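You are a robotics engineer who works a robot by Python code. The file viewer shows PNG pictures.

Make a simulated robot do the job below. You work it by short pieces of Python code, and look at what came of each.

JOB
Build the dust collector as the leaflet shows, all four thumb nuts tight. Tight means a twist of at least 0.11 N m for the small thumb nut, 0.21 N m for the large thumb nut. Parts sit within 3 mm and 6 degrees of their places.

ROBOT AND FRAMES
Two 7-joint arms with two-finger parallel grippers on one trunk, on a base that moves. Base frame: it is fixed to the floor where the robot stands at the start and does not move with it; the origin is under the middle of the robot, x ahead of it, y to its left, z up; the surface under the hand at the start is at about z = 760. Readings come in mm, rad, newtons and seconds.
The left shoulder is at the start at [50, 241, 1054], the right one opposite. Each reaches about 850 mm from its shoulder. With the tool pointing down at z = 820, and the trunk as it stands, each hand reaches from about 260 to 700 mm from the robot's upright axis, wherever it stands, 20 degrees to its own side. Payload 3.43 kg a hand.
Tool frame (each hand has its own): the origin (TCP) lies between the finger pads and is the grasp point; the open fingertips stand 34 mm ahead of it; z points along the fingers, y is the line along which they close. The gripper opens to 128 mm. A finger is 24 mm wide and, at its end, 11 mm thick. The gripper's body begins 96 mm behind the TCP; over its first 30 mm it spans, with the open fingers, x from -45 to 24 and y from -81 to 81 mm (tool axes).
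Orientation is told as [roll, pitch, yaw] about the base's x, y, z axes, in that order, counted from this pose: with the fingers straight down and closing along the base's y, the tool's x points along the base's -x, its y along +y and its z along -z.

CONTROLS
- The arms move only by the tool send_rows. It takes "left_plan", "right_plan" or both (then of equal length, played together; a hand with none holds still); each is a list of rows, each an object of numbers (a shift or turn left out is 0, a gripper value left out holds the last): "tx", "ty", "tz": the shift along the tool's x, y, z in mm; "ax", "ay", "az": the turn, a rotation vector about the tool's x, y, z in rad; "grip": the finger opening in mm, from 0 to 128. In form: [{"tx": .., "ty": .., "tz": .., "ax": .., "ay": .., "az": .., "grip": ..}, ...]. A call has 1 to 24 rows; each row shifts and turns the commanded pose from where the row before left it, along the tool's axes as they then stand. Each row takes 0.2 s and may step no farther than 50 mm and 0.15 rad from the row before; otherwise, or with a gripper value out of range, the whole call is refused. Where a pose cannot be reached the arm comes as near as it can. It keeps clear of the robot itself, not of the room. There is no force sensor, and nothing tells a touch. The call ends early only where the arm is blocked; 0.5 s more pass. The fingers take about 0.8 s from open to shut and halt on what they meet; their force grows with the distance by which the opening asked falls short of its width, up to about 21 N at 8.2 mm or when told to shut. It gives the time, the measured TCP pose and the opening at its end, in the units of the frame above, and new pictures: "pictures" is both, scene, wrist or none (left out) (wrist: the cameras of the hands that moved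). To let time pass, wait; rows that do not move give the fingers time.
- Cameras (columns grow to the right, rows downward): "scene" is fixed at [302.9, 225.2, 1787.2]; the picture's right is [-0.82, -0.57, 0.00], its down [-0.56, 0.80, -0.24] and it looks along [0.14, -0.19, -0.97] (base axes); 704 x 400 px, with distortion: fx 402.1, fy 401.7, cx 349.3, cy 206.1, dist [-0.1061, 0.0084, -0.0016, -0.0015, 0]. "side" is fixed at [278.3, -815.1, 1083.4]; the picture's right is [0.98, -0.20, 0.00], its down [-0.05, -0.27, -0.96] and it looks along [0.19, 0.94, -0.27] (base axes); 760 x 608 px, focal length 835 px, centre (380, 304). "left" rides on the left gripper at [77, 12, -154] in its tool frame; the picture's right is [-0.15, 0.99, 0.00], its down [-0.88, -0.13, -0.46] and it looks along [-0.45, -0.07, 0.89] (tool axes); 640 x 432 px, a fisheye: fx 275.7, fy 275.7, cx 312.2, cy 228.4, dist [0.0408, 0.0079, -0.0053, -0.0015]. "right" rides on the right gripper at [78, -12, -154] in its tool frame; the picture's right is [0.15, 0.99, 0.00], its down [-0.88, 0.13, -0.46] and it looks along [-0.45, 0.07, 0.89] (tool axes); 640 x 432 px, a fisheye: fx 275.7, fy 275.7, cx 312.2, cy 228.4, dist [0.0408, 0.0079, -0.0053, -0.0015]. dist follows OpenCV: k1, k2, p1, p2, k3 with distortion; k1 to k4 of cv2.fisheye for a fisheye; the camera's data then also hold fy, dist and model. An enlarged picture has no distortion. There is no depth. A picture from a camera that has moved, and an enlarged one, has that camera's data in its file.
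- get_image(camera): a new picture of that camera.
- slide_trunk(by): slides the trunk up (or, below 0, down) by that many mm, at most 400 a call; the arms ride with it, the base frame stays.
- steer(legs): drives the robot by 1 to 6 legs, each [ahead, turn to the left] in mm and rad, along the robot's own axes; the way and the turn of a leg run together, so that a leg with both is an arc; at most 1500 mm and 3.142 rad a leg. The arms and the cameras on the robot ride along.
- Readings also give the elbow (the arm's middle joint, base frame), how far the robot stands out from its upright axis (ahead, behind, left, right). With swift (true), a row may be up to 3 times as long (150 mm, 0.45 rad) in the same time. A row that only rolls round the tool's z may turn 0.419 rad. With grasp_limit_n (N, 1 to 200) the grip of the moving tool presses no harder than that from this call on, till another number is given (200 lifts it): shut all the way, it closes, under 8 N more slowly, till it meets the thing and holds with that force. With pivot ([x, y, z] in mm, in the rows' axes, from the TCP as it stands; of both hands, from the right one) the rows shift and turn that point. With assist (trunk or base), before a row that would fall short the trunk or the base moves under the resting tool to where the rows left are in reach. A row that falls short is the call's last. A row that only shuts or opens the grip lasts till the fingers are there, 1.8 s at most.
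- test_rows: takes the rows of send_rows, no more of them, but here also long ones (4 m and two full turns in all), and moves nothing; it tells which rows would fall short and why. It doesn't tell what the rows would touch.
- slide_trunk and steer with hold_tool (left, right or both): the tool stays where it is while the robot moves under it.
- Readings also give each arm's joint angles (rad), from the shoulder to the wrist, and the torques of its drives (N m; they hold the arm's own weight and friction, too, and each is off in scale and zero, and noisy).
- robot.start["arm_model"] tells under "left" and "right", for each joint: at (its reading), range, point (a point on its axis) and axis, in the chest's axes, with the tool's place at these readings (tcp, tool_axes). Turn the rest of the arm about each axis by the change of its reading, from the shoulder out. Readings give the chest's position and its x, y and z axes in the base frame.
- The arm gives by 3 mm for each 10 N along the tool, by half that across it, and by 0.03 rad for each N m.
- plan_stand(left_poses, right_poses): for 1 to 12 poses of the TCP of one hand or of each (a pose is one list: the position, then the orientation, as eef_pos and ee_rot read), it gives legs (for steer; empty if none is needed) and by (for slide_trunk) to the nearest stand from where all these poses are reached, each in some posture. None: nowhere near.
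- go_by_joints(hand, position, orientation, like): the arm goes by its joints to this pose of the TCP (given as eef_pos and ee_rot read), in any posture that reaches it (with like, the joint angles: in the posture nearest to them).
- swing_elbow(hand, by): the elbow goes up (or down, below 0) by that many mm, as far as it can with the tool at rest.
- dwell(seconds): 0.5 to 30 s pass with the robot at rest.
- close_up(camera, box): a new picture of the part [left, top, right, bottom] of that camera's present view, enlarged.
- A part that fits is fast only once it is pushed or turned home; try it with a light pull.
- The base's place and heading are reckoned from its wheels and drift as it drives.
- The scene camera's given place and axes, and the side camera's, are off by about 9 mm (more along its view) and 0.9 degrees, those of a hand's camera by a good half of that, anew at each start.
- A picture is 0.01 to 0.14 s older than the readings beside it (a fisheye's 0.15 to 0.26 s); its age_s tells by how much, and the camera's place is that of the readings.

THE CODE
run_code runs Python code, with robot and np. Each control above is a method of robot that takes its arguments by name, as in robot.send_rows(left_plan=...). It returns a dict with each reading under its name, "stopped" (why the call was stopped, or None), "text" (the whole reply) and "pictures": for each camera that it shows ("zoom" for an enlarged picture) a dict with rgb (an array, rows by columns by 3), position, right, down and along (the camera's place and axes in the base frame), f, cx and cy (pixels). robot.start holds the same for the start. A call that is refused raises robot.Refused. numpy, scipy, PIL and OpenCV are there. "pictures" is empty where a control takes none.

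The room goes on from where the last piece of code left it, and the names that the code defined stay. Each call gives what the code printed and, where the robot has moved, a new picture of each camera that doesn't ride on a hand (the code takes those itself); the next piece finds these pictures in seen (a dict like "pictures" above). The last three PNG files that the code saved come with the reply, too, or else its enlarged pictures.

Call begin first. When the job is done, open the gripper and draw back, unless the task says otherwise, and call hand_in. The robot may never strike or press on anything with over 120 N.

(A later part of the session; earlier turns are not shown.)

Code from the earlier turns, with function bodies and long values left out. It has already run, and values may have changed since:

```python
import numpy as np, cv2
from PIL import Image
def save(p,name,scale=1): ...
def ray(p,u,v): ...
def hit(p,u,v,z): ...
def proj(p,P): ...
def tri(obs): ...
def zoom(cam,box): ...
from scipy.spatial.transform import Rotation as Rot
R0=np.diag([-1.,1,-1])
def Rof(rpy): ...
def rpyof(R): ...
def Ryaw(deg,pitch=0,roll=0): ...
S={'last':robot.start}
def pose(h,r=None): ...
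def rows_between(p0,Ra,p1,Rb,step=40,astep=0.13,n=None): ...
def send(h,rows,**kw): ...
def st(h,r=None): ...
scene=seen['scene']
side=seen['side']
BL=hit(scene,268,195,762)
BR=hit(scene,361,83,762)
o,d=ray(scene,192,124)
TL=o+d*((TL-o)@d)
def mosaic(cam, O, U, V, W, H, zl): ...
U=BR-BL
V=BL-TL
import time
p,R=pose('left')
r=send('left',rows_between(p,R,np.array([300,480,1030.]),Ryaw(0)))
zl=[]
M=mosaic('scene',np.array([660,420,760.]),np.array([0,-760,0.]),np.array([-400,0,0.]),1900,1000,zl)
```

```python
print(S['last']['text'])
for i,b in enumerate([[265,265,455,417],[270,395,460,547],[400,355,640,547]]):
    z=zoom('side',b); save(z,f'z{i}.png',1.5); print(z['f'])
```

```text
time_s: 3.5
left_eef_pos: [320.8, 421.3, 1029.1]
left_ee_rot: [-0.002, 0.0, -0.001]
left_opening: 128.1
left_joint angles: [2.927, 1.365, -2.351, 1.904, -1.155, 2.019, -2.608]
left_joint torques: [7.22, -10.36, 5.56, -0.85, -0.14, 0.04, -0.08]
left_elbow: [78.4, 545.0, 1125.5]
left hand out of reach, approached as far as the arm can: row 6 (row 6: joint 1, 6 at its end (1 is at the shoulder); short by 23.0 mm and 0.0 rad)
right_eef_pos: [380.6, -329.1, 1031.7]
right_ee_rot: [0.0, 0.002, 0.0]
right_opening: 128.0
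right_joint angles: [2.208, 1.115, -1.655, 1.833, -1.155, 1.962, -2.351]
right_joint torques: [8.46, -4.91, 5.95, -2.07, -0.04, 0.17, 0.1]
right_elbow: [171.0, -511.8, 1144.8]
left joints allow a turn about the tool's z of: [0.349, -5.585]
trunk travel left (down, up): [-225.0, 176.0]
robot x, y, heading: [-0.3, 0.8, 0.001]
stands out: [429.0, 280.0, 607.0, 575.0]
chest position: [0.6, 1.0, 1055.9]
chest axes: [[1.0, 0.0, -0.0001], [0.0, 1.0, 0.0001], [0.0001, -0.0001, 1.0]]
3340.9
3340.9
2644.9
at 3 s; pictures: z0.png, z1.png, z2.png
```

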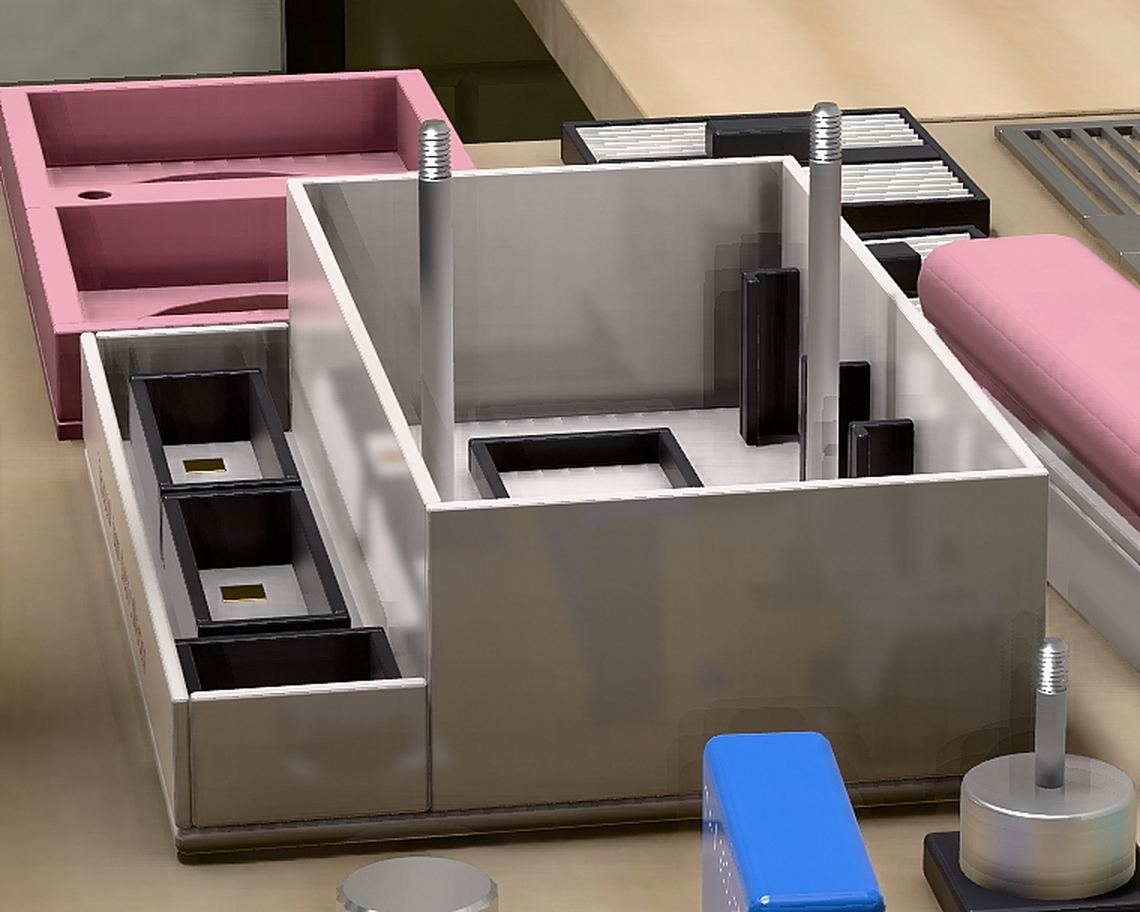

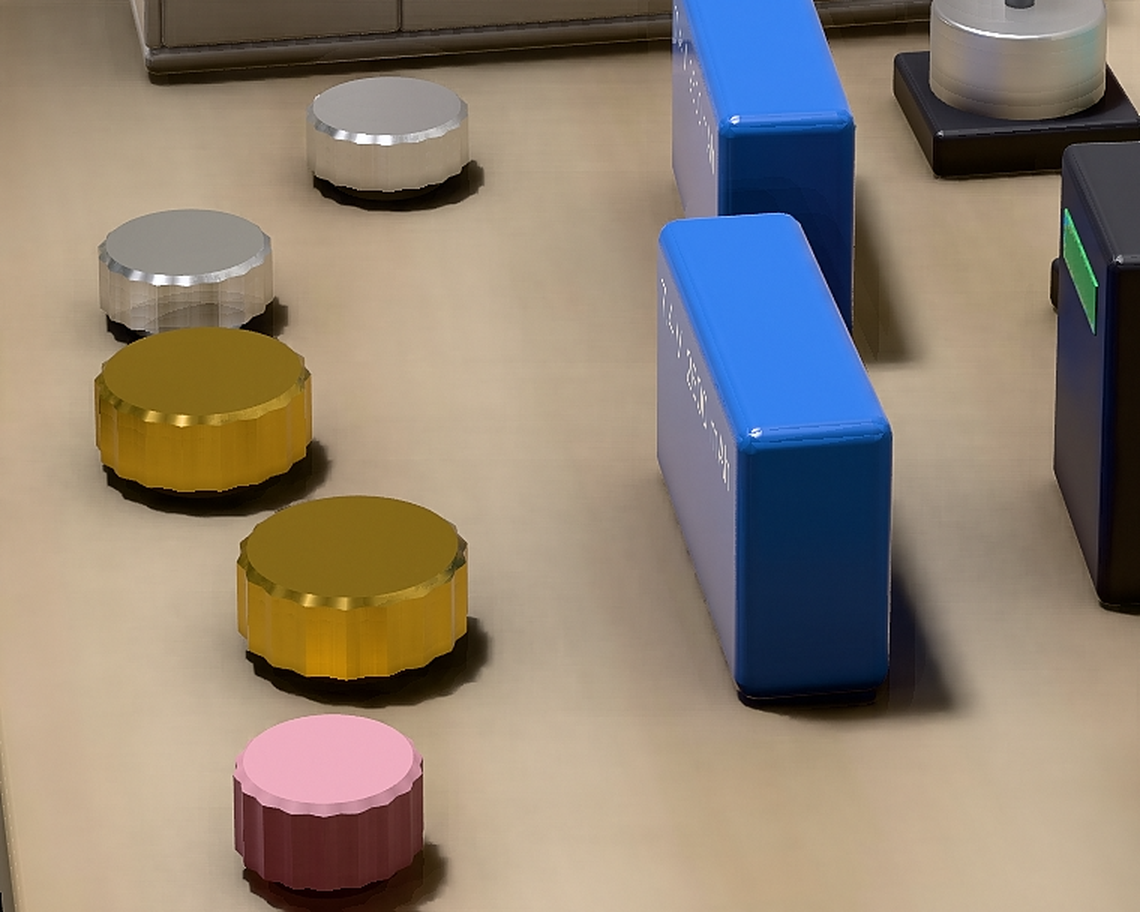

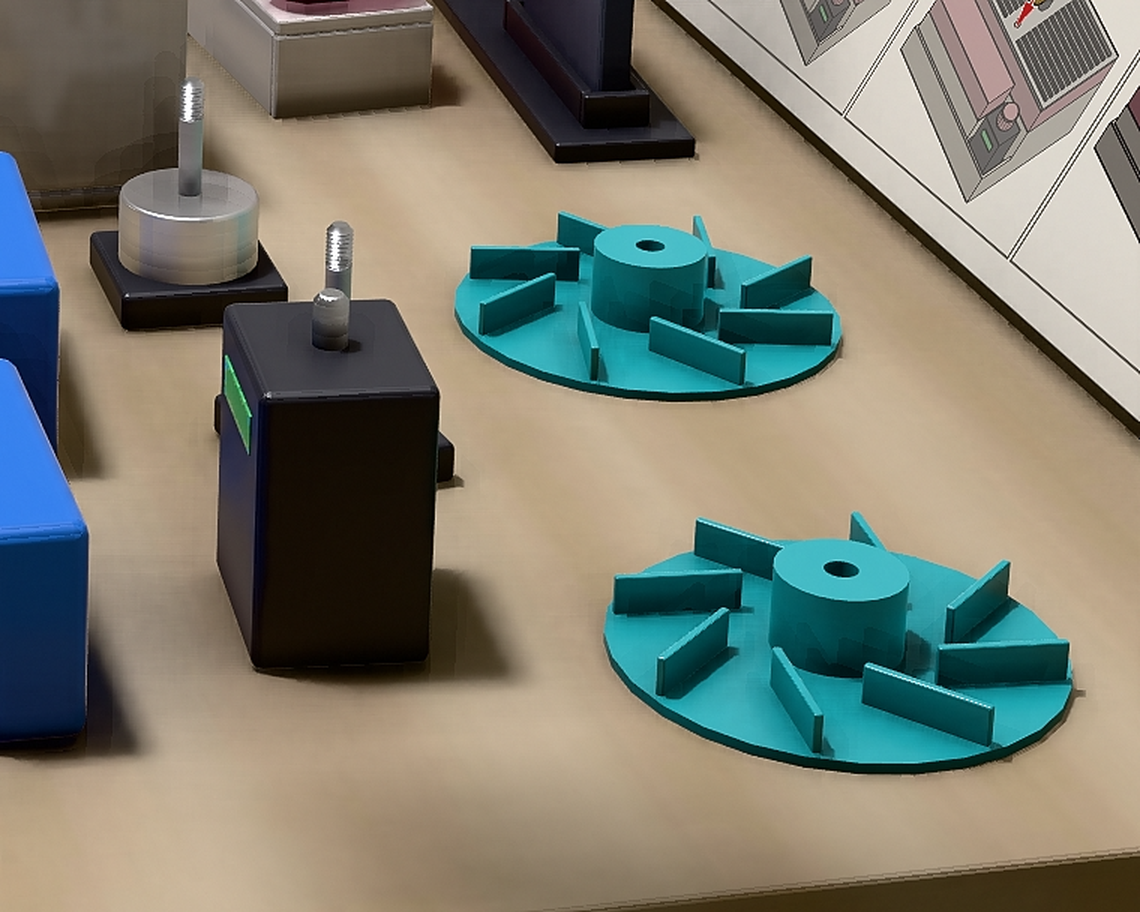

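```python
CMD={}
def sync(h):
    CMD[h]=pose(h)
def send(h,rows,**kw):
    ok=True
    for i in range(0,len(rows),24):
        r=robot.send_rows(**{h+'_plan':rows[i:i+24]},**kw); S['last']=r
        extra=[l for l in r['text'].split('\n') if not any(l.startswith(k) for k in ['time_s','left_','right_','trunk travel','robot x','stands out','chest','left joints allow','right joints allow'])]
        if r['stopped'] or extra: 
            print('NOTE',r['stopped'],extra)
            if r['stopped'] or any(('out of reach' in e or 'short' in e) for e in extra): ok=False; break
    S['ok']=ok
    return r
def go(h,p=None,R=None,grip=None,step=40,astep=0.13,n=None,settle=0,**kw):
    p0,Ra=CMD[h]
    p=p0 if p is None else np.array(p,float); R=Ra if R is None else R
    rows=rows_between(p0,Ra,p,R,step,astep,n)+[{'tx':0.}]*settle
    if grip is not None: rows[0]=dict(rows[0],grip=float(grip))
    r=send(h,rows,**kw)
    if S['ok']: CMD[h]=(p,R)
    else: sync(h)
    return r
sync('left');sync('right')
go('right',[400,-120,960],Ryaw(0)); st('right')
for i in range(4):
    go('right',CMD['right'][0]+[0,5,0]); st('right')
r=robot.get_image(camera='right'); save(r['pictures']['right'],'r.png',1.5)
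z=zoom('right',[330,100,490,208]); save(z,'z0.png',1.5); print({k:v for k,v in z.items() if k!='rgb'}); print({k:v for k,v in r['pictures']['right'].items() if k!='rgb'})
z=zoom('right',[160,60,480,276]); save(z,'z1.png',1.5); print({k:v for k,v in z.items() if k!='rgb'})
```

```text
right t 5.2 pos [ 401.2 -120.   957.2] rpy [ 0.   0.1 -0.1] open 128.0 q [ 2.06  0.59 -1.7   1.86 -1.14  1.6  -1.9 ] chest z 1054.0
right t 5.8 pos [ 400.4 -112.9  958.9] rpy [0.  0.1 0. ] open 128.0 q [ 2.06  0.57 -1.7   1.85 -1.14  1.6  -1.89] chest z 1053.9
right t 6.3 pos [ 401.  -110.   958.9] rpy [0.  0.1 0. ] open 128.0 q [ 2.06  0.56 -1.7   1.84 -1.14  1.59 -1.88] chest z 1053.9
right t 6.8 pos [ 400.3 -104.   958.4] rpy [0.  0.1 0. ] open 128.0 q [ 2.06  0.55 -1.7   1.84 -1.13  1.59 -1.87] chest z 1053.9
right t 7.2 pos [401.  -98.6 958.4] rpy [0.  0.1 0. ] open 128.0 q [ 2.06  0.53 -1.7   1.83 -1.13  1.59 -1.86] chest z 1053.9
{'position': array([ 323.9, -109.7, 1113.4]), 'right': array([-1.463e-01,  9.892e-01,  3.000e-04]), 'down': array([0.8808, 0.1301, 0.4552]), 'along': array([ 0.4502,  0.0669, -0.8904]), 'f': 876.9, 'cx': -57.0, 'cy': 604.1, 'age_s': 0.2}
{'position': array([ 323.9, -109.7, 1113.4]), 'right': array([-1.463e-01,  9.892e-01,  3.000e-04]), 'down': array([0.8808, 0.1301, 0.4552]), 'along': array([ 0.4502,  0.0669, -0.8904]), 'f': 275.7, 'cx': 312.2, 'cy': 228.4, 'fy': 275.7, 'dist': array([ 0.0408,  0.0079, -0.0053, -0.0015]), 'model': 'fisheye', 'age_s': 0.2}
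{'position': array([ 323.9, -109.7, 1113.4]), 'right': array([-1.463e-01,  9.892e-01,  3.000e-04]), 'down': array([0.8808, 0.1301, 0.4552]), 'along': array([ 0.4502,  0.0669, -0.8904]), 'f': 434.0, 'cx': 300.2, 'cy': 447.8, 'age_s': 0.2}
at 7 s; pictures: scene, side, r.png, z0.png, z1.png
```

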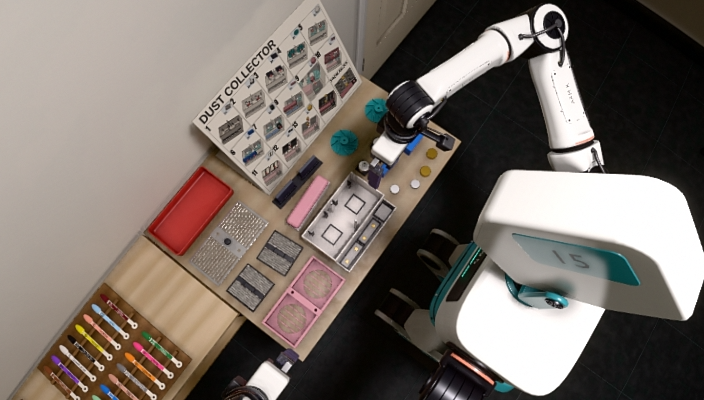

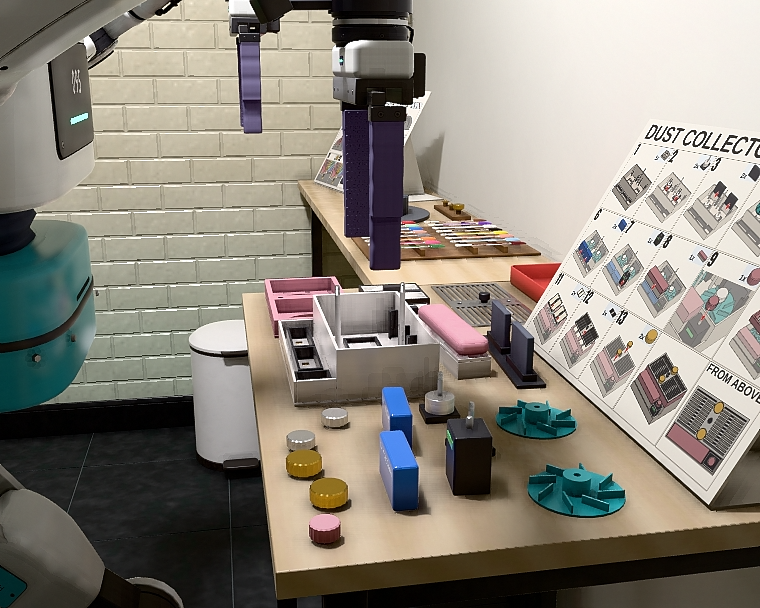

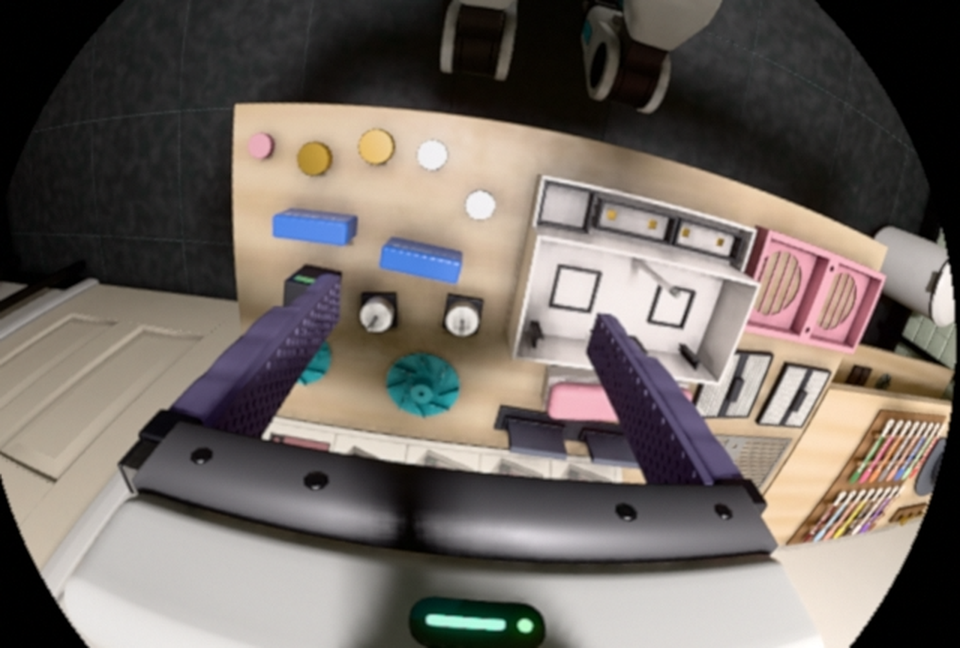

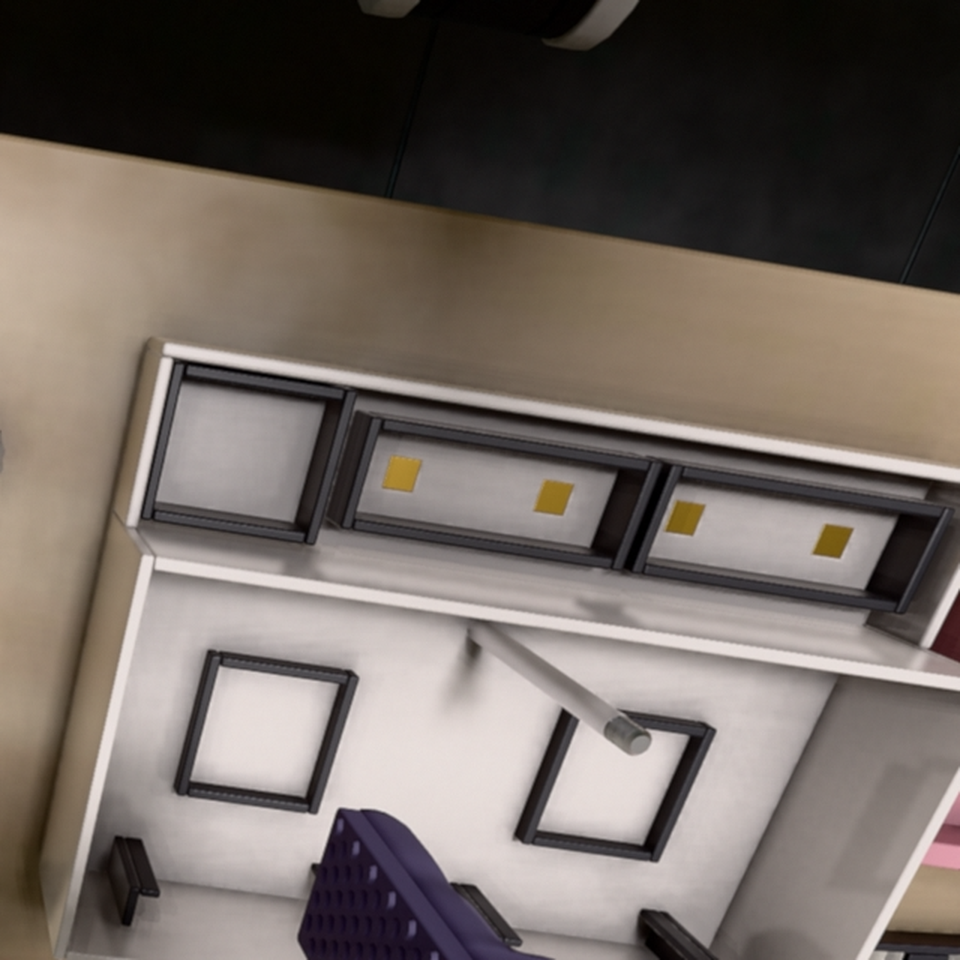

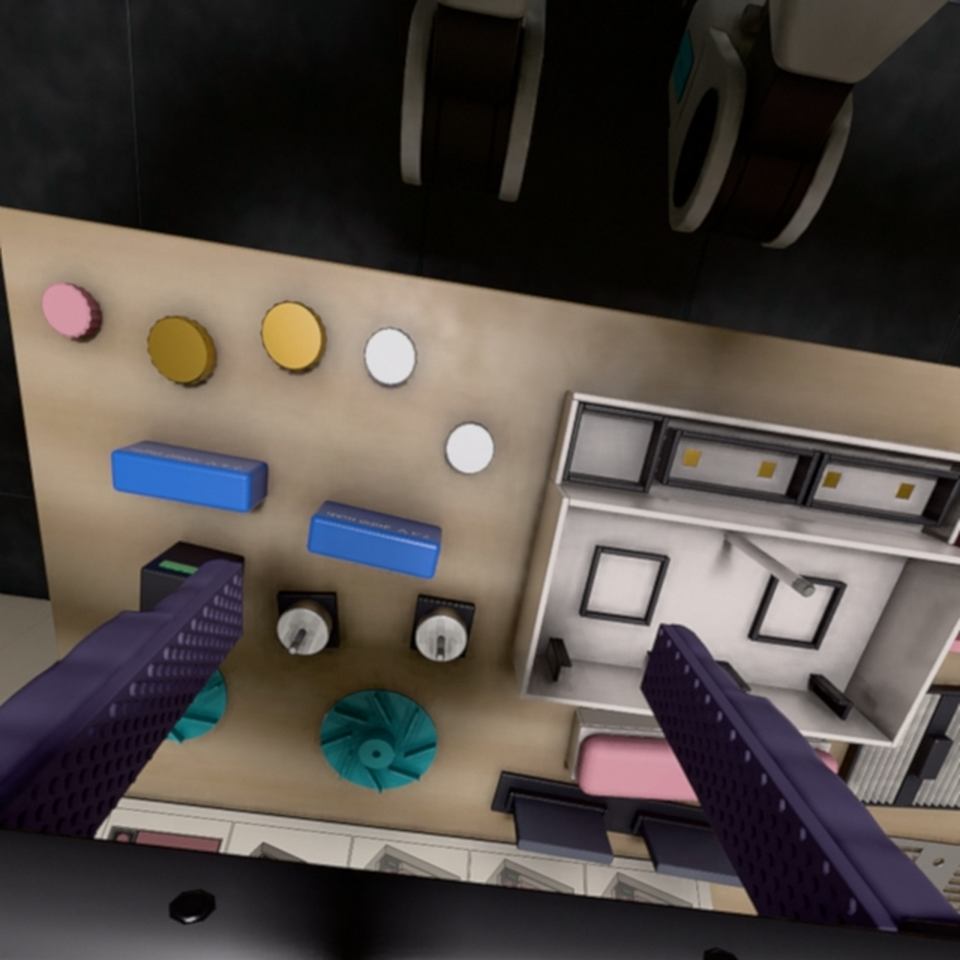

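```python
import pickle
CAMK={c:{k:v for k,v in robot.get_image(camera=c)['pictures'][c].items() if k!='rgb'} for c in ['left','right','scene','side']}
SIZE={'left':(640,432),'right':(640,432),'scene':(704,400),'side':(760,608)}
CAMT={}  # nominal camera in tool frame
for h in ['left','right']:
    r=robot.get_image(camera=h); p,R=pose(h,r) if h+'_eef_pos' in r else pose(h); c=r['pictures'][h]
    CAMT[h]=(R.T@(c['position']-p),R.T@np.stack([c['right'],c['down'],c['along']],1)); print(h,CAMT[h],list(r.keys()))
def nomcam(cam):
    c=dict(CAMK[cam])
    if cam in CAMT:
        p,R=pose(cam); t,Q=CAMT[cam]; A=R@Q
        c.update(position=p+R@t,right=A[:,0],down=A[:,1],along=A[:,2])
    return c
def shot(cam,P,half):
    c=nomcam(cam); P=np.array(P,float); u,v=proj(c,P)[0]
    hp=half/np.linalg.norm(P-c['position'])*c['f']; W,H=SIZE[cam]
    hw,hh=(hp,hp*0.67) if cam in CAMT else ((hp*W/H,hp) if cam=='scene' else (hp*W/H,hp))
    b=[max(0,u-hw),max(0,v-hh),min(W,u+hw),min(H,v+hh)]
    if b[2]-b[0]<10 or b[3]-b[1]<10: return None
    z=zoom(cam,b); z['cam']=cam
    if cam in CAMT: z['tool']=pose(cam); z['cmd']=CMD[cam]
    return z
def ortho(z,c,half,res=6,zpl=None,halfy=None):
    # top view at height c[2]: picture right = -y, down = -x
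    hy=halfy or half
    W=int(2*hy*res);H=int(2*half*res)
    return mosaic(None,np.array([c[0]+half,c[1]+hy,c[2]],float),np.array([0,-2*hy,0.]),np.array([-2*half,0,0.]),W,H,z if isinstance(z,list) else [z])
def reach(h,p,R):
    p0,Ra=CMD[h]
    rows=rows_between(p0,Ra,np.array(p,float),R,step=60,astep=0.3)
    return robot.test_rows(**{h+'_plan':rows})['text']
print(reach('right',[430,0,930],Ryaw(0)))
print(reach('right',[400,50,900],Ryaw(-90)))
```

```text
left (array([  79.71076015,   10.72029461, -153.8       ]), array([[-0.14381053, -0.88072786, -0.45126707],
       [ 0.98954431, -0.12741934, -0.06684877],
       [ 0.0013    , -0.4562    ,  0.8898    ]])) ['stopped', 'text', 'taken', 'pictures']
right (array([  77.40984559,  -11.1       , -154.8454901 ]), array([[ 1.46300307e-01, -8.79887839e-01, -4.51979898e-01],
       [ 9.89200000e-01,  1.30100000e-01,  6.69000000e-02],
       [-7.39959507e-06, -4.56960688e-01,  8.89497820e-01]])) ['stopped', 'text', 'taken', 'pictures']
every row is in reach
every row is in reach
at 7 s; pictures: scene, side
```

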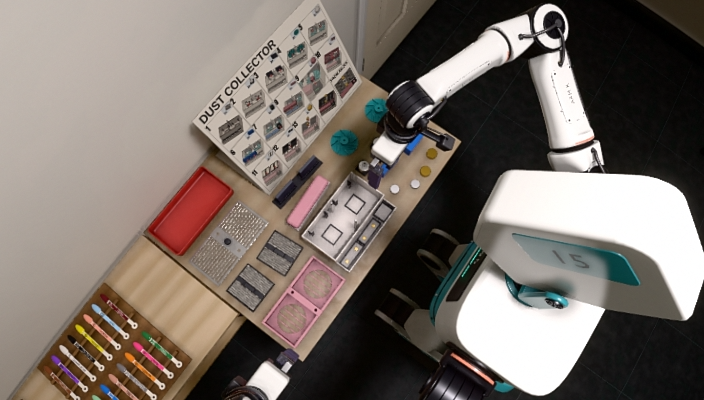

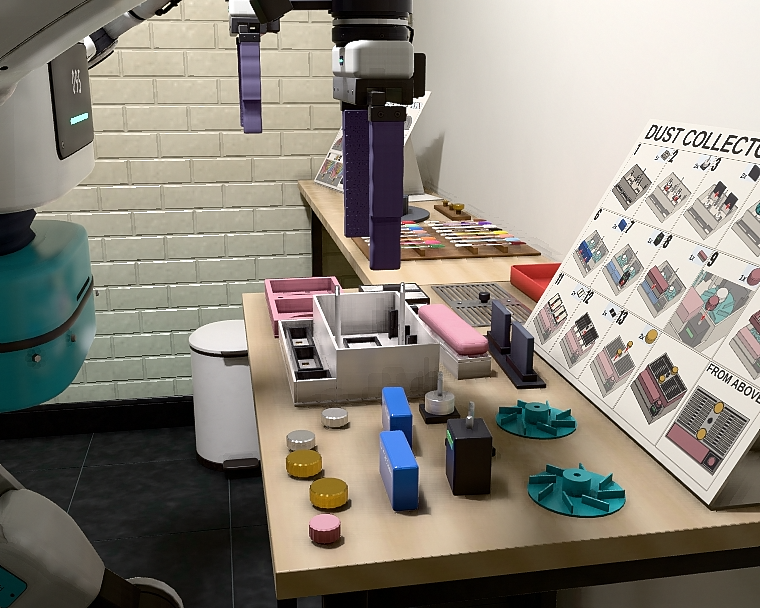

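```python
for i in range(3):
    r=robot.dwell(seconds=0.5); S['last']=r
    for h in ['left','right']:
        c=robot.get_image(camera=h)['pictures'][h]; p,R=pose(h)
        print(h,r[h+'_eef_pos'],r[h+'_ee_rot'],c['position'],np.round(R.T@(c['position']-p),2),r[h+'_joint torques'])
acc={'left':[],'right':[]}
for i in range(3):
    r=robot.send_rows(left_plan=[{'tz':(-1)**i*3.}],right_plan=[{'tz':(-1)**i*3.}],pictures='wrist'); S['last']=r
    for h in ['left','right']:
        c=r['pictures'][h]; p,R=pose(h); A=R.T@np.stack([c['right'],c['down'],c['along']],1)
        print(h,r[h+'_eef_pos'],r[h+'_ee_rot'],c['position'],np.round(R.T@(c['position']-p),2),np.round(Rot.from_matrix(A).as_rotvec(),4))
        c=robot.get_image(camera=h)['pictures'][h]; print('   ',c['position'])
r=robot.send_rows(left_plan=[{'tz':-3.}],right_plan=[{'tz':-3.}]); S['last']=r
```

```text
left [320.8, 421.2, 1029.2] [0.0, -0.002, -0.001] [ 241.1  432.  1183. ] [  79.4    10.72 -153.96] [7.71, -9.48, 4.53, -1.0, -0.09, 0.12, -0.06]
right [400.9, -98.9, 958.3] [0.0, 0.002, 0.0] [ 323.7 -110.  1113.3] [  77.51  -11.1  -154.85] [12.58, -0.07, 6.69, -2.72, 0.01, 0.01, 0.0]
left [320.8, 421.2, 1029.2] [0.0, -0.002, -0.001] [ 241.1  432.  1183. ] [  79.4    10.72 -153.96] [7.25, -9.81, 4.86, -0.74, -0.1, 0.03, -0.14]
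right [400.9, -98.9, 958.3] [0.0, 0.002, 0.0] [ 323.7 -110.1 1113.3] [  77.51  -11.2  -154.85] [11.93, -0.41, 5.95, -3.13, -0.03, 0.08, 0.03]
left [320.8, 421.2, 1029.2] [0.0, -0.002, -0.001] [ 241.1  432.  1183. ] [  79.4    10.72 -153.96] [7.72, -9.93, 4.94, -0.75, -0.05, 0.09, -0.08]
right [400.9, -98.9, 958.3] [0.0, 0.002, 0.0] [ 323.7 -110.1 1113.3] [  77.51  -11.2  -154.85] [11.83, -1.36, 6.58, -2.67, -0.02, 0.06, 0.01]
left [318.7, 420.8, 1025.2] [0.0, -0.002, -0.001] [ 241.6  433.6 1179.1] [  76.8    12.72 -154.05] [-0.3511 -0.4044  1.6815]
    [ 241.6  433.6 1179.1]
right [400.1, -99.7, 956.5] [0.0, 0.002, 0.0] [ 323.8 -110.7 1108.6] [  76.6   -11.   -151.95] [-0.3921 -0.3388  1.3954]
    [ 323.8 -110.7 1108.6]
left [319.7, 421.8, 1028.2] [0.0, 0.0, -0.001] [ 241.4  433.1 1180.7] [  78.31   11.22 -152.5 ] [-0.3509 -0.4054  1.68  ]
    [ 241.4  433.1 1180.7]
right [400.2, -98.1, 959.8] [0.0, 0.002, 0.0] [ 323.4 -111.4 1112.1] [  77.1   -13.3  -152.15] [-0.3924 -0.3391  1.3953]
    [ 323.4 -111.4 1112.1]
left [318.7, 420.8, 1024.9] [0.0, -0.002, -0.001] [ 241.6  433.3 1178.8] [  76.8    12.42 -154.05] [-0.3485 -0.406   1.6829]
    [ 241.6  433.3 1178.8]
right [400.3, -97.6, 955.1] [0.0, 0.002, 0.0] [ 323.9 -111.1 1110. ] [  76.71  -13.5  -154.75] [-0.3906 -0.3392  1.3948]
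    [ 323.9 -111.1 1110. ]
at 11 s; pictures: scene, side
```

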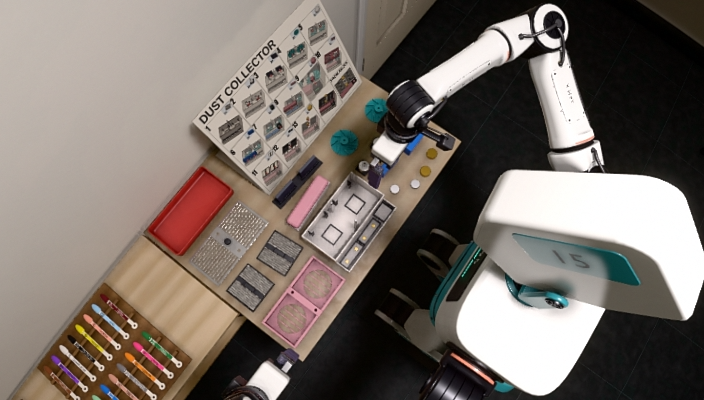

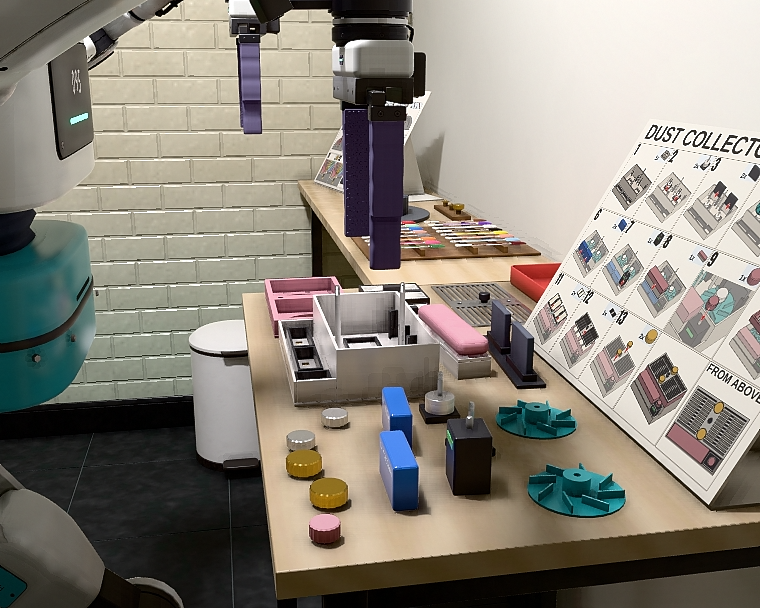

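```python
def mos(u,v,z):  # from first top mosaic pixel to world guess at height z
    P=np.array([660-v/2.5,420-u/2.5,760.]); o=np.array(scene['position']); return o+(P-o)*(z-o[2])/(760-o[2])
F0={'G1':mos(692,731,765),'G2':mos(792,733,765),'G3':mos(879,735,765),'G4':mos(980,737,765),
    'I1':mos(1358,239,778),'I2':mos(1697,296,778),'H1':mos(335,562,782),'H2':mos(330,746,782),'K':mos(1753,810,774),
    'N1':mos(1268,714,772),'N2':mos(1375,807,772),'N3':mos(1492,816,774),'N4':mos(1625,784,774)}
print({k:np.round(v,1) for k,v in F0.items()})
DATA=[]
def collect(h,groups):
    r=robot.dwell(seconds=0.5); S['last']=r
    d=dict(h=h,tool=pose(h),cmd=CMD[h],q=np.array(r[h+'_joint angles']),chest=np.array(r['chest position']),z=[])
    c=nomcam(h)
    for P,half in groups:
        v=np.array(P)-c['position']; ang=np.degrees(np.arccos(v@c['along']/np.linalg.norm(v)))
        u=proj(c,P)[0]
        if ang<52 and 40<u[1]<290:
            try:
                z=shot(h,P,half)
                if z is not None: d['z'].append(z)
            except Exception as e: print('x',e)
    DATA.append(d); return d
GR=[((F0['G1']+F0['G4'])/2,85),(F0['I1'],55),(F0['I2'],55),((F0['H1']+F0['H2'])/2,60),((F0['N1']+F0['N3'])/2,75),((F0['N4']+F0['K'])/2,60)]
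t0=time.time()
for p,ang in [([450,-80,930],(0,0,0)),([460,60,920],(0,0,0)),([430,20,920],(-45,0,0)),([390,-40,910],(-90,0,0)),([400,60,930],(-90,0,0)),([420,-170,920],(-90,0,0))]:
    R=Ryaw(*ang); t=reach('right',p,R)
    if 'every' not in t: print(p,ang,t); continue
    go('right',p,R); d=collect('right',GR); st('right'); print(len(d['z']),time.time()-t0)
```

```text
{'G1': array([367.3, 143.6, 765. ]), 'G2': array([366.5, 103.8, 765. ]), 'G3': array([365.7,  69.2, 765. ]), 'G4': array([364.9,  29. , 765. ]), 'I1': array([ 559.8, -117.1,  778. ]), 'I2': array([ 537.4, -250.3,  778. ]), 'H1': array([432.4, 284.7, 782. ]), 'H2': array([360.3, 286.7, 782. ]), 'K': array([ 335.5, -274.3,  774. ]), 'N1': array([373.6, -83.6, 772. ]), 'N2': array([ 336.8, -125.9,  772. ]), 'N3': array([ 333.2, -171.3,  774. ]), 'N4': array([ 345.8, -223.8,  774. ])}
right t 12.1 pos [450.4 -81.  928.9] rpy [-0.1 -0.1  0. ] open 128.0 q [ 1.98  0.42 -1.75  1.64 -1.2   1.55 -1.96] chest z 1053.9
6 9.427599430084229
right t 13.8 pos [460.   61.5 919.6] rpy [0.  0.1 0. ] open 128.0 q [ 1.92 -0.02 -1.73  1.24 -1.18  1.54 -1.92] chest z 1054.0
5 17.051936388015747
right t 16.2 pos [430.9  20.2 919.7] rpy [  0.2   0.1 -44.9] open 128.0 q [ 2.02  0.13 -1.8   1.5  -1.11  1.44 -1.06] chest z 1054.0
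3 22.588810443878174
right t 18.4 pos [389.5 -38.7 908.2] rpy [  0.3  -0.1 -89.9] open 128.0 q [ 2.15  0.32 -1.93  1.83 -1.07  1.31 -0.23] chest z 1054.1
3 28.4317307472229
right t 20.0 pos [401.8  61.6 930.3] rpy [  0.3  -0.1 -89.9] open 128.0 q [ 2.13  0.   -1.86  1.49 -0.98  1.38 -0.23] chest z 1051.9
2 32.61039185523987
right t 22.1 pos [ 421.5 -169.4  918.4] rpy [  0.1   0.  -89.8] open 128.0 q [ 2.2   0.67 -2.02  1.88 -1.12  1.4  -0.51] chest z 1052.8
4 39.914348125457764
at 22 s; pictures: scene, side, 115_zoom.png, 116_zoom.png, 117_zoom.png
```

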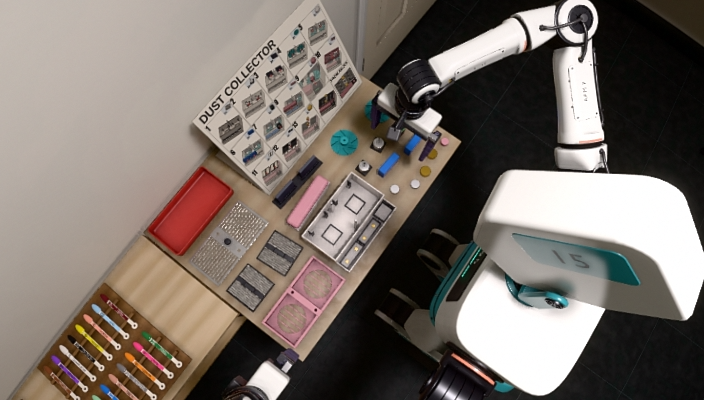

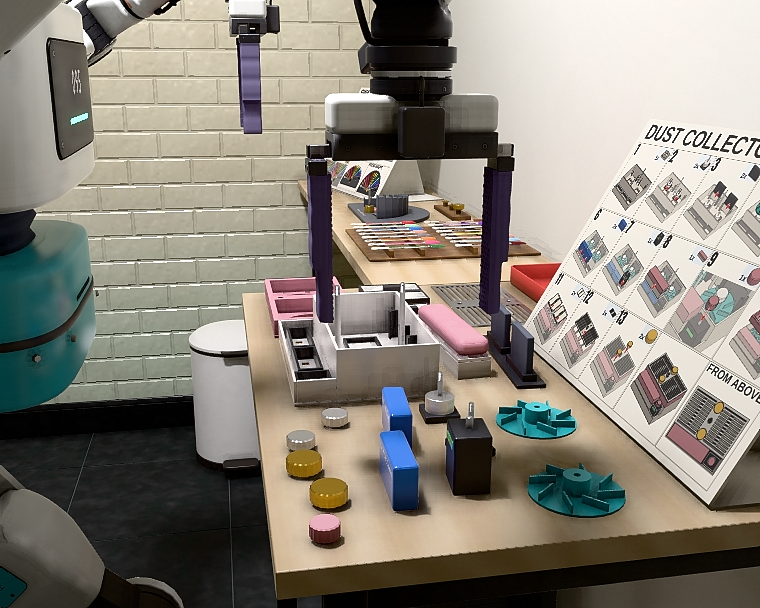

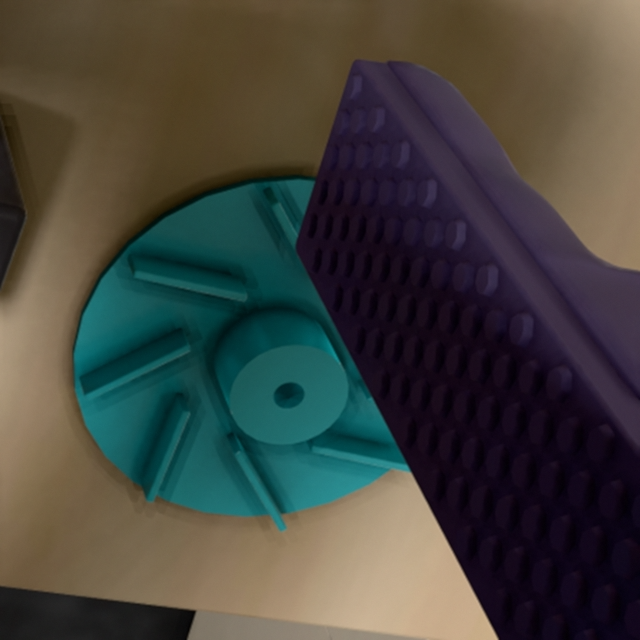

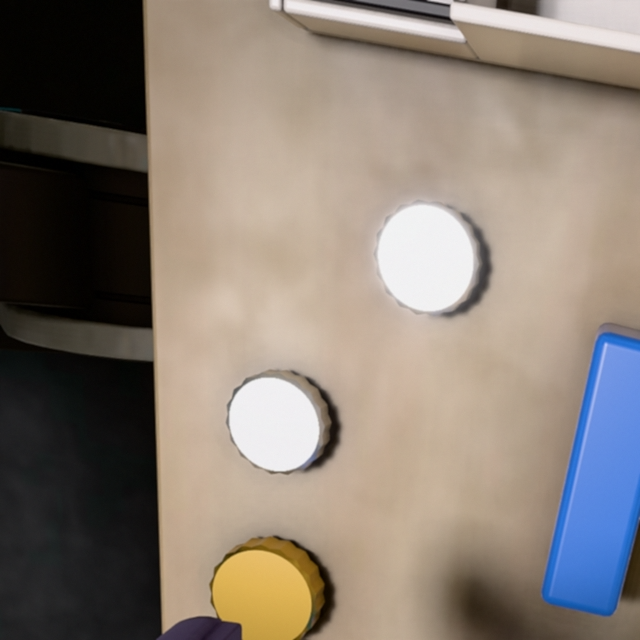

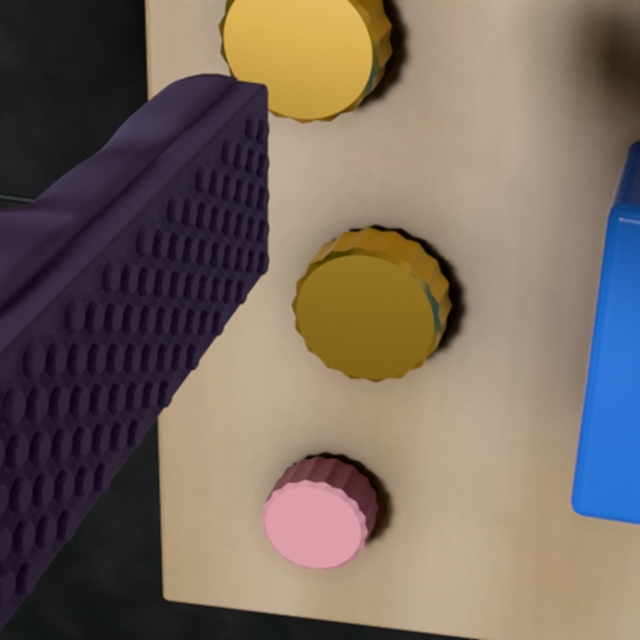

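```python
def tiny(): Image.new('RGB',(8,8)).save('t.png')
def ang_of(h): return np.degrees(rpyof(CMD[h][1]))
for p,ang in [([380,-120,920],(-135,0,0)),([340,-100,920],(-180,0,0)),([350,60,930],(-180,0,0)),([380,0,930],(-225,0,0)),([420,90,930],(-270,0,0)),([420,-90,920],(-270,0,0)),
              ([400,-60,930],(-180,0,0)),([400,-60,930],(-90,0,0)),([420,-60,930],(-90,20,0)),([400,20,930],(-90,-20,0)),([380,0,930],(-90,0,20)),([430,0,930],(-90,0,-20)),
              ([430,0,930],(0,15,0)),([470,-30,930],(0,-20,0)),([460,-60,930],(0,0,20)),([460,-30,930],(0,0,-20)),([460,-140,880],(0,0,0)),([470,0,1000],(0,0,0))]:
    R=Ryaw(*ang); t=reach('right',p,R)
    if 'every' not in t: print(p,ang,t); continue
    go('right',p,R); d=collect('right',GR); st('right')
tiny()
```

```text
right t 24.4 pos [ 380.3 -118.3  919.7] rpy [-1.00e-01 -1.00e-01 -1.35e+02] open 128.0 q [ 2.31  0.53 -2.07  1.99 -1.01  1.28  0.42] chest z 1051.7
right t 26.6 pos [338.6 -99.4 920. ] rpy [  0.2   0.  180. ] open 128.0 q [ 2.47  0.43 -2.17  2.1  -0.89  1.13  1.26] chest z 1053.5
right t 28.7 pos [348.6  61.5 929.7] rpy [ 1.0e-01  2.0e-01 -1.8e+02] open 128.0 q [ 2.36 -0.04 -2.    1.66 -0.76  1.18  1.35] chest z 1053.8
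right t 31.0 pos [381.8   2.2 929.5] rpy [-1.00e-01  3.00e-01  1.35e+02] open 128.0 q [ 2.47  0.05 -2.21  1.74 -0.64  1.09  1.92] chest z 1053.8
right t 34.0 pos [420.6  91.4 929.9] rpy [-0.1  0.1 89.9] open 128.0 q [ 2.25 -0.17 -2.07  1.3  -0.73  1.29  2.74] chest z 1053.2
right t 35.9 pos [420.3 -88.3 918.5] rpy [-0.1  0.1 89.9] open 128.0 q [ 2.36  0.33 -2.22  1.79 -0.86  1.18  2.63] chest z 1053.2
right t 39.3 pos [400.3 -59.3 929.1] rpy [  0.    0.2 179.9] open 128.0 q [ 2.18  0.37 -1.92  1.81 -1.04  1.36  1.28] chest z 1054.3
right t 42.8 pos [400.2 -58.8 929.6] rpy [  0.2   0.1 -90.2] open 128.0 q [ 2.01  0.41 -1.72  1.81 -1.18  1.51 -0.22] chest z 1053.3
right t 44.4 pos [420.4 -58.6 929.9] rpy [  0.1  19.9 -90.1] open 128.0 q [ 1.88  0.65 -1.63  1.86 -1.18  1.3  -0.37] chest z 1053.3
right t 46.5 pos [401.9  21.4 929.4] rpy [  0.1 -19.9 -90.2] open 128.0 q [ 2.03 -0.11 -1.79  1.36 -1.13  1.77 -0.19] chest z 1053.8
right t 48.2 pos [380.7   1.5 928.4] rpy [ 20.    0.  -90.2] open 128.0 q [ 2.15  0.22 -1.76  2.01 -1.42  1.36  0.18] chest z 1053.3
right t 50.3 pos [430.5   1.5 929.5] rpy [-20.    0.3 -90.2] open 128.0 q [ 1.86  0.1  -1.7   1.18 -0.96  1.75 -0.47] chest z 1053.3
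right t 53.7 pos [431.5   1.4 928.9] rpy [-0.1 15.1 -0.1] open 128.0 q [ 1.75  0.13 -1.5   1.27 -1.18  1.82 -1.94] chest z 1053.2
right t 55.7 pos [470.6 -28.7 929.3] rpy [  0.1 -19.9   0.1] open 128.0 q [ 1.88  0.34 -1.6   1.78 -1.61  1.54 -1.69] chest z 1051.6
right t 57.4 pos [460.7 -59.3 930.1] rpy [20.1 -0.4  0.1] open 128.0 q [ 1.7   0.59 -1.43  1.7  -1.29  1.45 -2.01] chest z 1051.6
right t 59.6 pos [461.3 -28.5 931.2] rpy [-20.    0.1   0.1] open 128.0 q [ 1.94  0.   -1.76  1.27 -1.28  1.83 -1.94] chest z 1054.2
right t 61.3 pos [ 460.5 -138.1  879.5] rpy [ 0.  -0.1 -0.1] open 128.0 q [ 1.89  0.58 -1.79  1.73 -1.32  1.5  -2.04] chest z 1051.4
right t 63.2 pos [471.2   3.  999.7] rpy [ 0.  -0.1 -0.1] open 128.0 q [ 2.02  0.12 -1.64  1.25 -1.14  1.7  -2.  ] chest z 1054.6
at 63 s; pictures: scene, side, t.png
```

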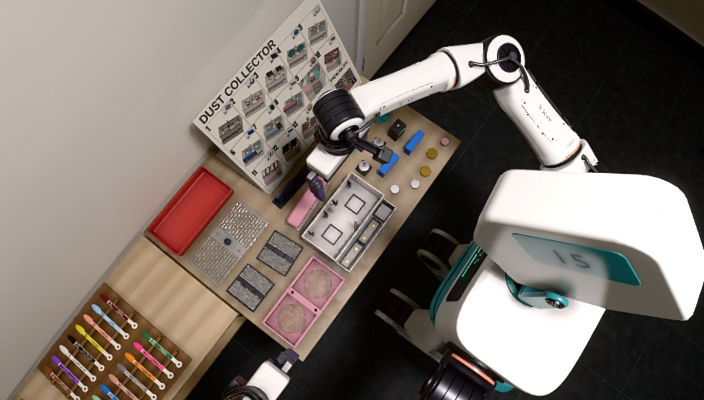

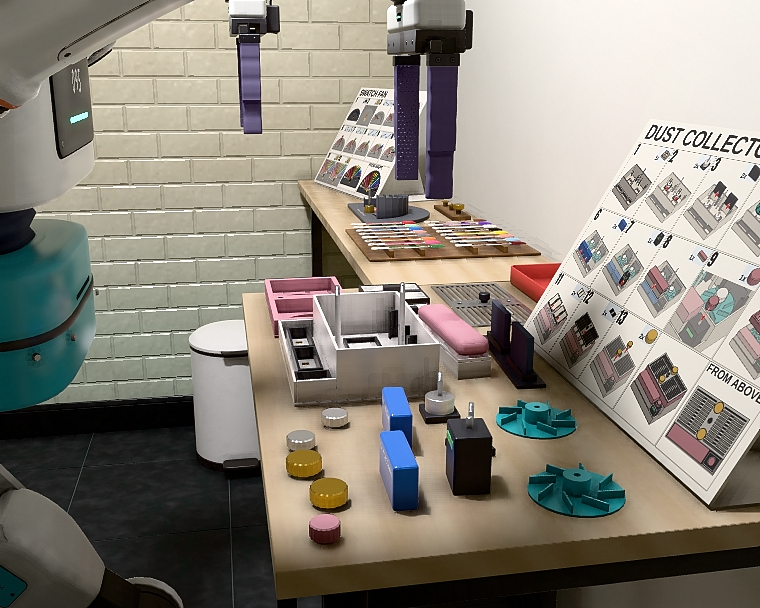

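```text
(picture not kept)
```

```python
from scipy import ndimage as ndi, optimize as opt, signal as sig
def circ(r,n=48):
    a=np.arange(n)*2*np.pi/n; N=np.stack([np.cos(a),np.sin(a)],1); return r*N,N
def rect(a,b,yaw=0,n=12,m=0.8):
    P=[];N=[]
    for s in np.linspace(-m,m,n):
        P+=[(a/2,s*b/2),(-a/2,s*b/2),(s*a/2,b/2),(s*a/2,-b/2)];N+=[(1,0),(-1,0),(0,1),(0,-1)]
    c,s=np.cos(yaw),np.sin(yaw);Q=np.array([[c,-s],[s,c]])
    return np.array(P)@Q.T,np.array(N,float)@Q.T
def findshape(z,c,shape,search=10,res=8,ret=False):
    P,N=shape; half=np.abs(P).max()+search+2
    half=np.ceil(half)
    im=ortho(z,c,half,res); valid=ndi.binary_erosion(im.sum(2)>0,iterations=4)
    f=ndi.gaussian_filter(np.sqrt(im.astype(float)+4),(1.2,1.2,0))
    gx=-np.gradient(f,axis=0); gy=-np.gradient(f,axis=1)
    gx[~valid]=0;gy[~valid]=0
    s=int(search*res); score=np.zeros((2*s+1,2*s+1)); c0=half*res-.5
    for p,n in zip(P,N):
        i=int(round(c0-p[0]*res)); j=int(round(c0-p[1]*res))
        a=gx[i-s:i+s+1,j-s:j+s+1];b=gy[i-s:i+s+1,j-s:j+s+1]
        gn=np.linalg.norm(a*n[0]+b*n[1],axis=2); gt=np.linalg.norm(a*n[1]-b*n[0],axis=2)
        score+=np.sqrt(np.maximum(gn-1.5*gt,0))
    i,j=np.unravel_index(score.argmax(),score.shape); off=np.array([-(i-s),-(j-s)])/res
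    for w in (0.9,0.6):
        ts=np.linspace(-w,w,19); E=[]
        for p,n in zip(P,N):
            q=p+off+ts[:,None]*n; co=[c0-q[:,0]*res,c0-q[:,1]*res]
            g=np.sqrt(sum((ndi.map_coordinates(gx[...,k],co,order=1)*n[0]+ndi.map_coordinates(gy[...,k],co,order=1)*n[1])**2 for k in range(3)))
            k=g.argmax()
            if 0<k<18 and g[k]>0.03:
                den=g[k-1]-2*g[k]+g[k+1]; dk=0.5*(g[k-1]-g[k+1])/den if den<0 else 0
                E.append((n[0],n[1],ts[k]+dk*(ts[1]-ts[0])))
        if len(E)<10: return None
        E=np.array(E); A=np.c_[E[:,:2],np.ones(len(E))]
        sol=opt.least_squares(lambda x:A@x-E[:,2],np.zeros(3),loss='cauchy',f_scale=0.06).x
        off=off+sol[:2]; P=P+sol[2]*N; inl=(np.abs(A@sol-E[:,2])<0.15).sum()/len(P)
    X=np.array([c[0]+off[0],c[1]+off[1],c[2]])
    grow=np.mean(np.sum((P-shape[0])*N,1))
    if ret:
        v=im.copy()
        for p in P[::2]: cv2.circle(v,(int(round(c0-(p[1]+off[1])*res)),int(round(c0-(p[0]+off[0])*res))),2,(255,0,0),-1)
        return X,inl,grow,v
    return X,inl,grow
def sheet(ims,cols,size=None,labels=None):
    h=size or max(i.shape[0] for i in ims); w=size or max(i.shape[1] for i in ims)
    rows=(len(ims)+cols-1)//cols; o=np.zeros((rows*h,cols*w,3),np.uint8)
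    for k,i in enumerate(ims):
        if size: i=cv2.resize(i,(size,size),interpolation=cv2.INTER_AREA)
        i=i.copy()
        if labels: cv2.putText(i,labels[k],(3,14),0,0.45,(0,255,0),1)
        o[k//cols*h:k//cols*h+i.shape[0],k%cols*w:k%cols*w+i.shape[1]]=i
    return o
SH={'G':rect(8,8,n=8),'I':circ(11),'H':circ(4),'K':circ(9.6),'N1':circ(11.7),'N2':circ(11.7),'N3':circ(14.6),'N4':circ(14.6)}
def shp(k): return SH.get(k,SH.get(k[0]))
def inview(z,P,m=15):
    u=proj(z,P)[0]; h,w=z['rgb'].shape[:2]; return m<u[0]<w-m and m<u[1]<h-m
ims=[];lab=[]
for d in DATA[:2]:
    for k,P in F0.items():
        zs=[z for z in d['z'] if inview(z,P,30)]
        if not zs: continue
        z=max(zs,key=lambda z:z['f']); o=findshape(z,P,shp(k),search=16,ret=True)
        if o is None: continue
        print(k,np.round(o[0]-P,1),round(o[1],2),round(o[2],2)); ims.append(o[3]); lab.append(k)
Image.fromarray(sheet(ims,8,170,lab)).save('s.png')
```

```text
G1 [ -8.7 -12.7   0. ] 0.75 -0.2
G2 [ -7.9 -13.4   0. ] 0.75 -0.19
G3 [ -6.9 -14.3   0. ] 0.75 0.07
G4 [ -5.8 -14.3   0. ] 0.78 -0.04
I1 [ -3.5 -10.6   0. ] 0.92 -0.12
I2 [ -0.1 -10.    0. ] 0.6 -0.21
H1 [-11.7  -8.    0. ] 0.96 -0.39
H2 [-12.6 -10.3   0. ] 1.0 -0.34
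K [ 3.8 -8.1  0. ] 0.27 0.3
N1 [ -3.  -15.3   0. ] 0.98 -0.18
N2 [ -1.7 -16.9   0. ] 1.0 -0.21
N3 [  0.9 -16.6   0. ] 0.27 -0.25
N4 [  3.4 -12.4   0. ] 0.35 0.13
G1 [ -8.4 -13.5   0. ] 0.66 -0.08
G2 [ -7.7 -13.5   0. ] 0.97 -0.35
G3 [-1.1 12.9  0. ] 0.56 0.05
G4 [ -5.9 -13.5   0. ] 1.0 -0.34
I1 [-4.6 -6.5  0. ] 0.54 -0.35
I2 [-0.9 -4.   0. ] 0.94 -0.35
H1 [-12.2 -10.    0. ] 1.0 -0.33
H2 [-12.8 -12.1   0. ] 1.0 -0.3
N1 [ -2.7 -12.6   0. ] 1.0 -0.35
N2 [ -1.1 -13.8   0. ] 0.73 -0.31
N3 [ 3.7 -4.7  0. ] 0.44 0.21
N4 [ 4.5 -1.7  0. ] 0.31 0.11
at 63 s; pictures: s.png
```

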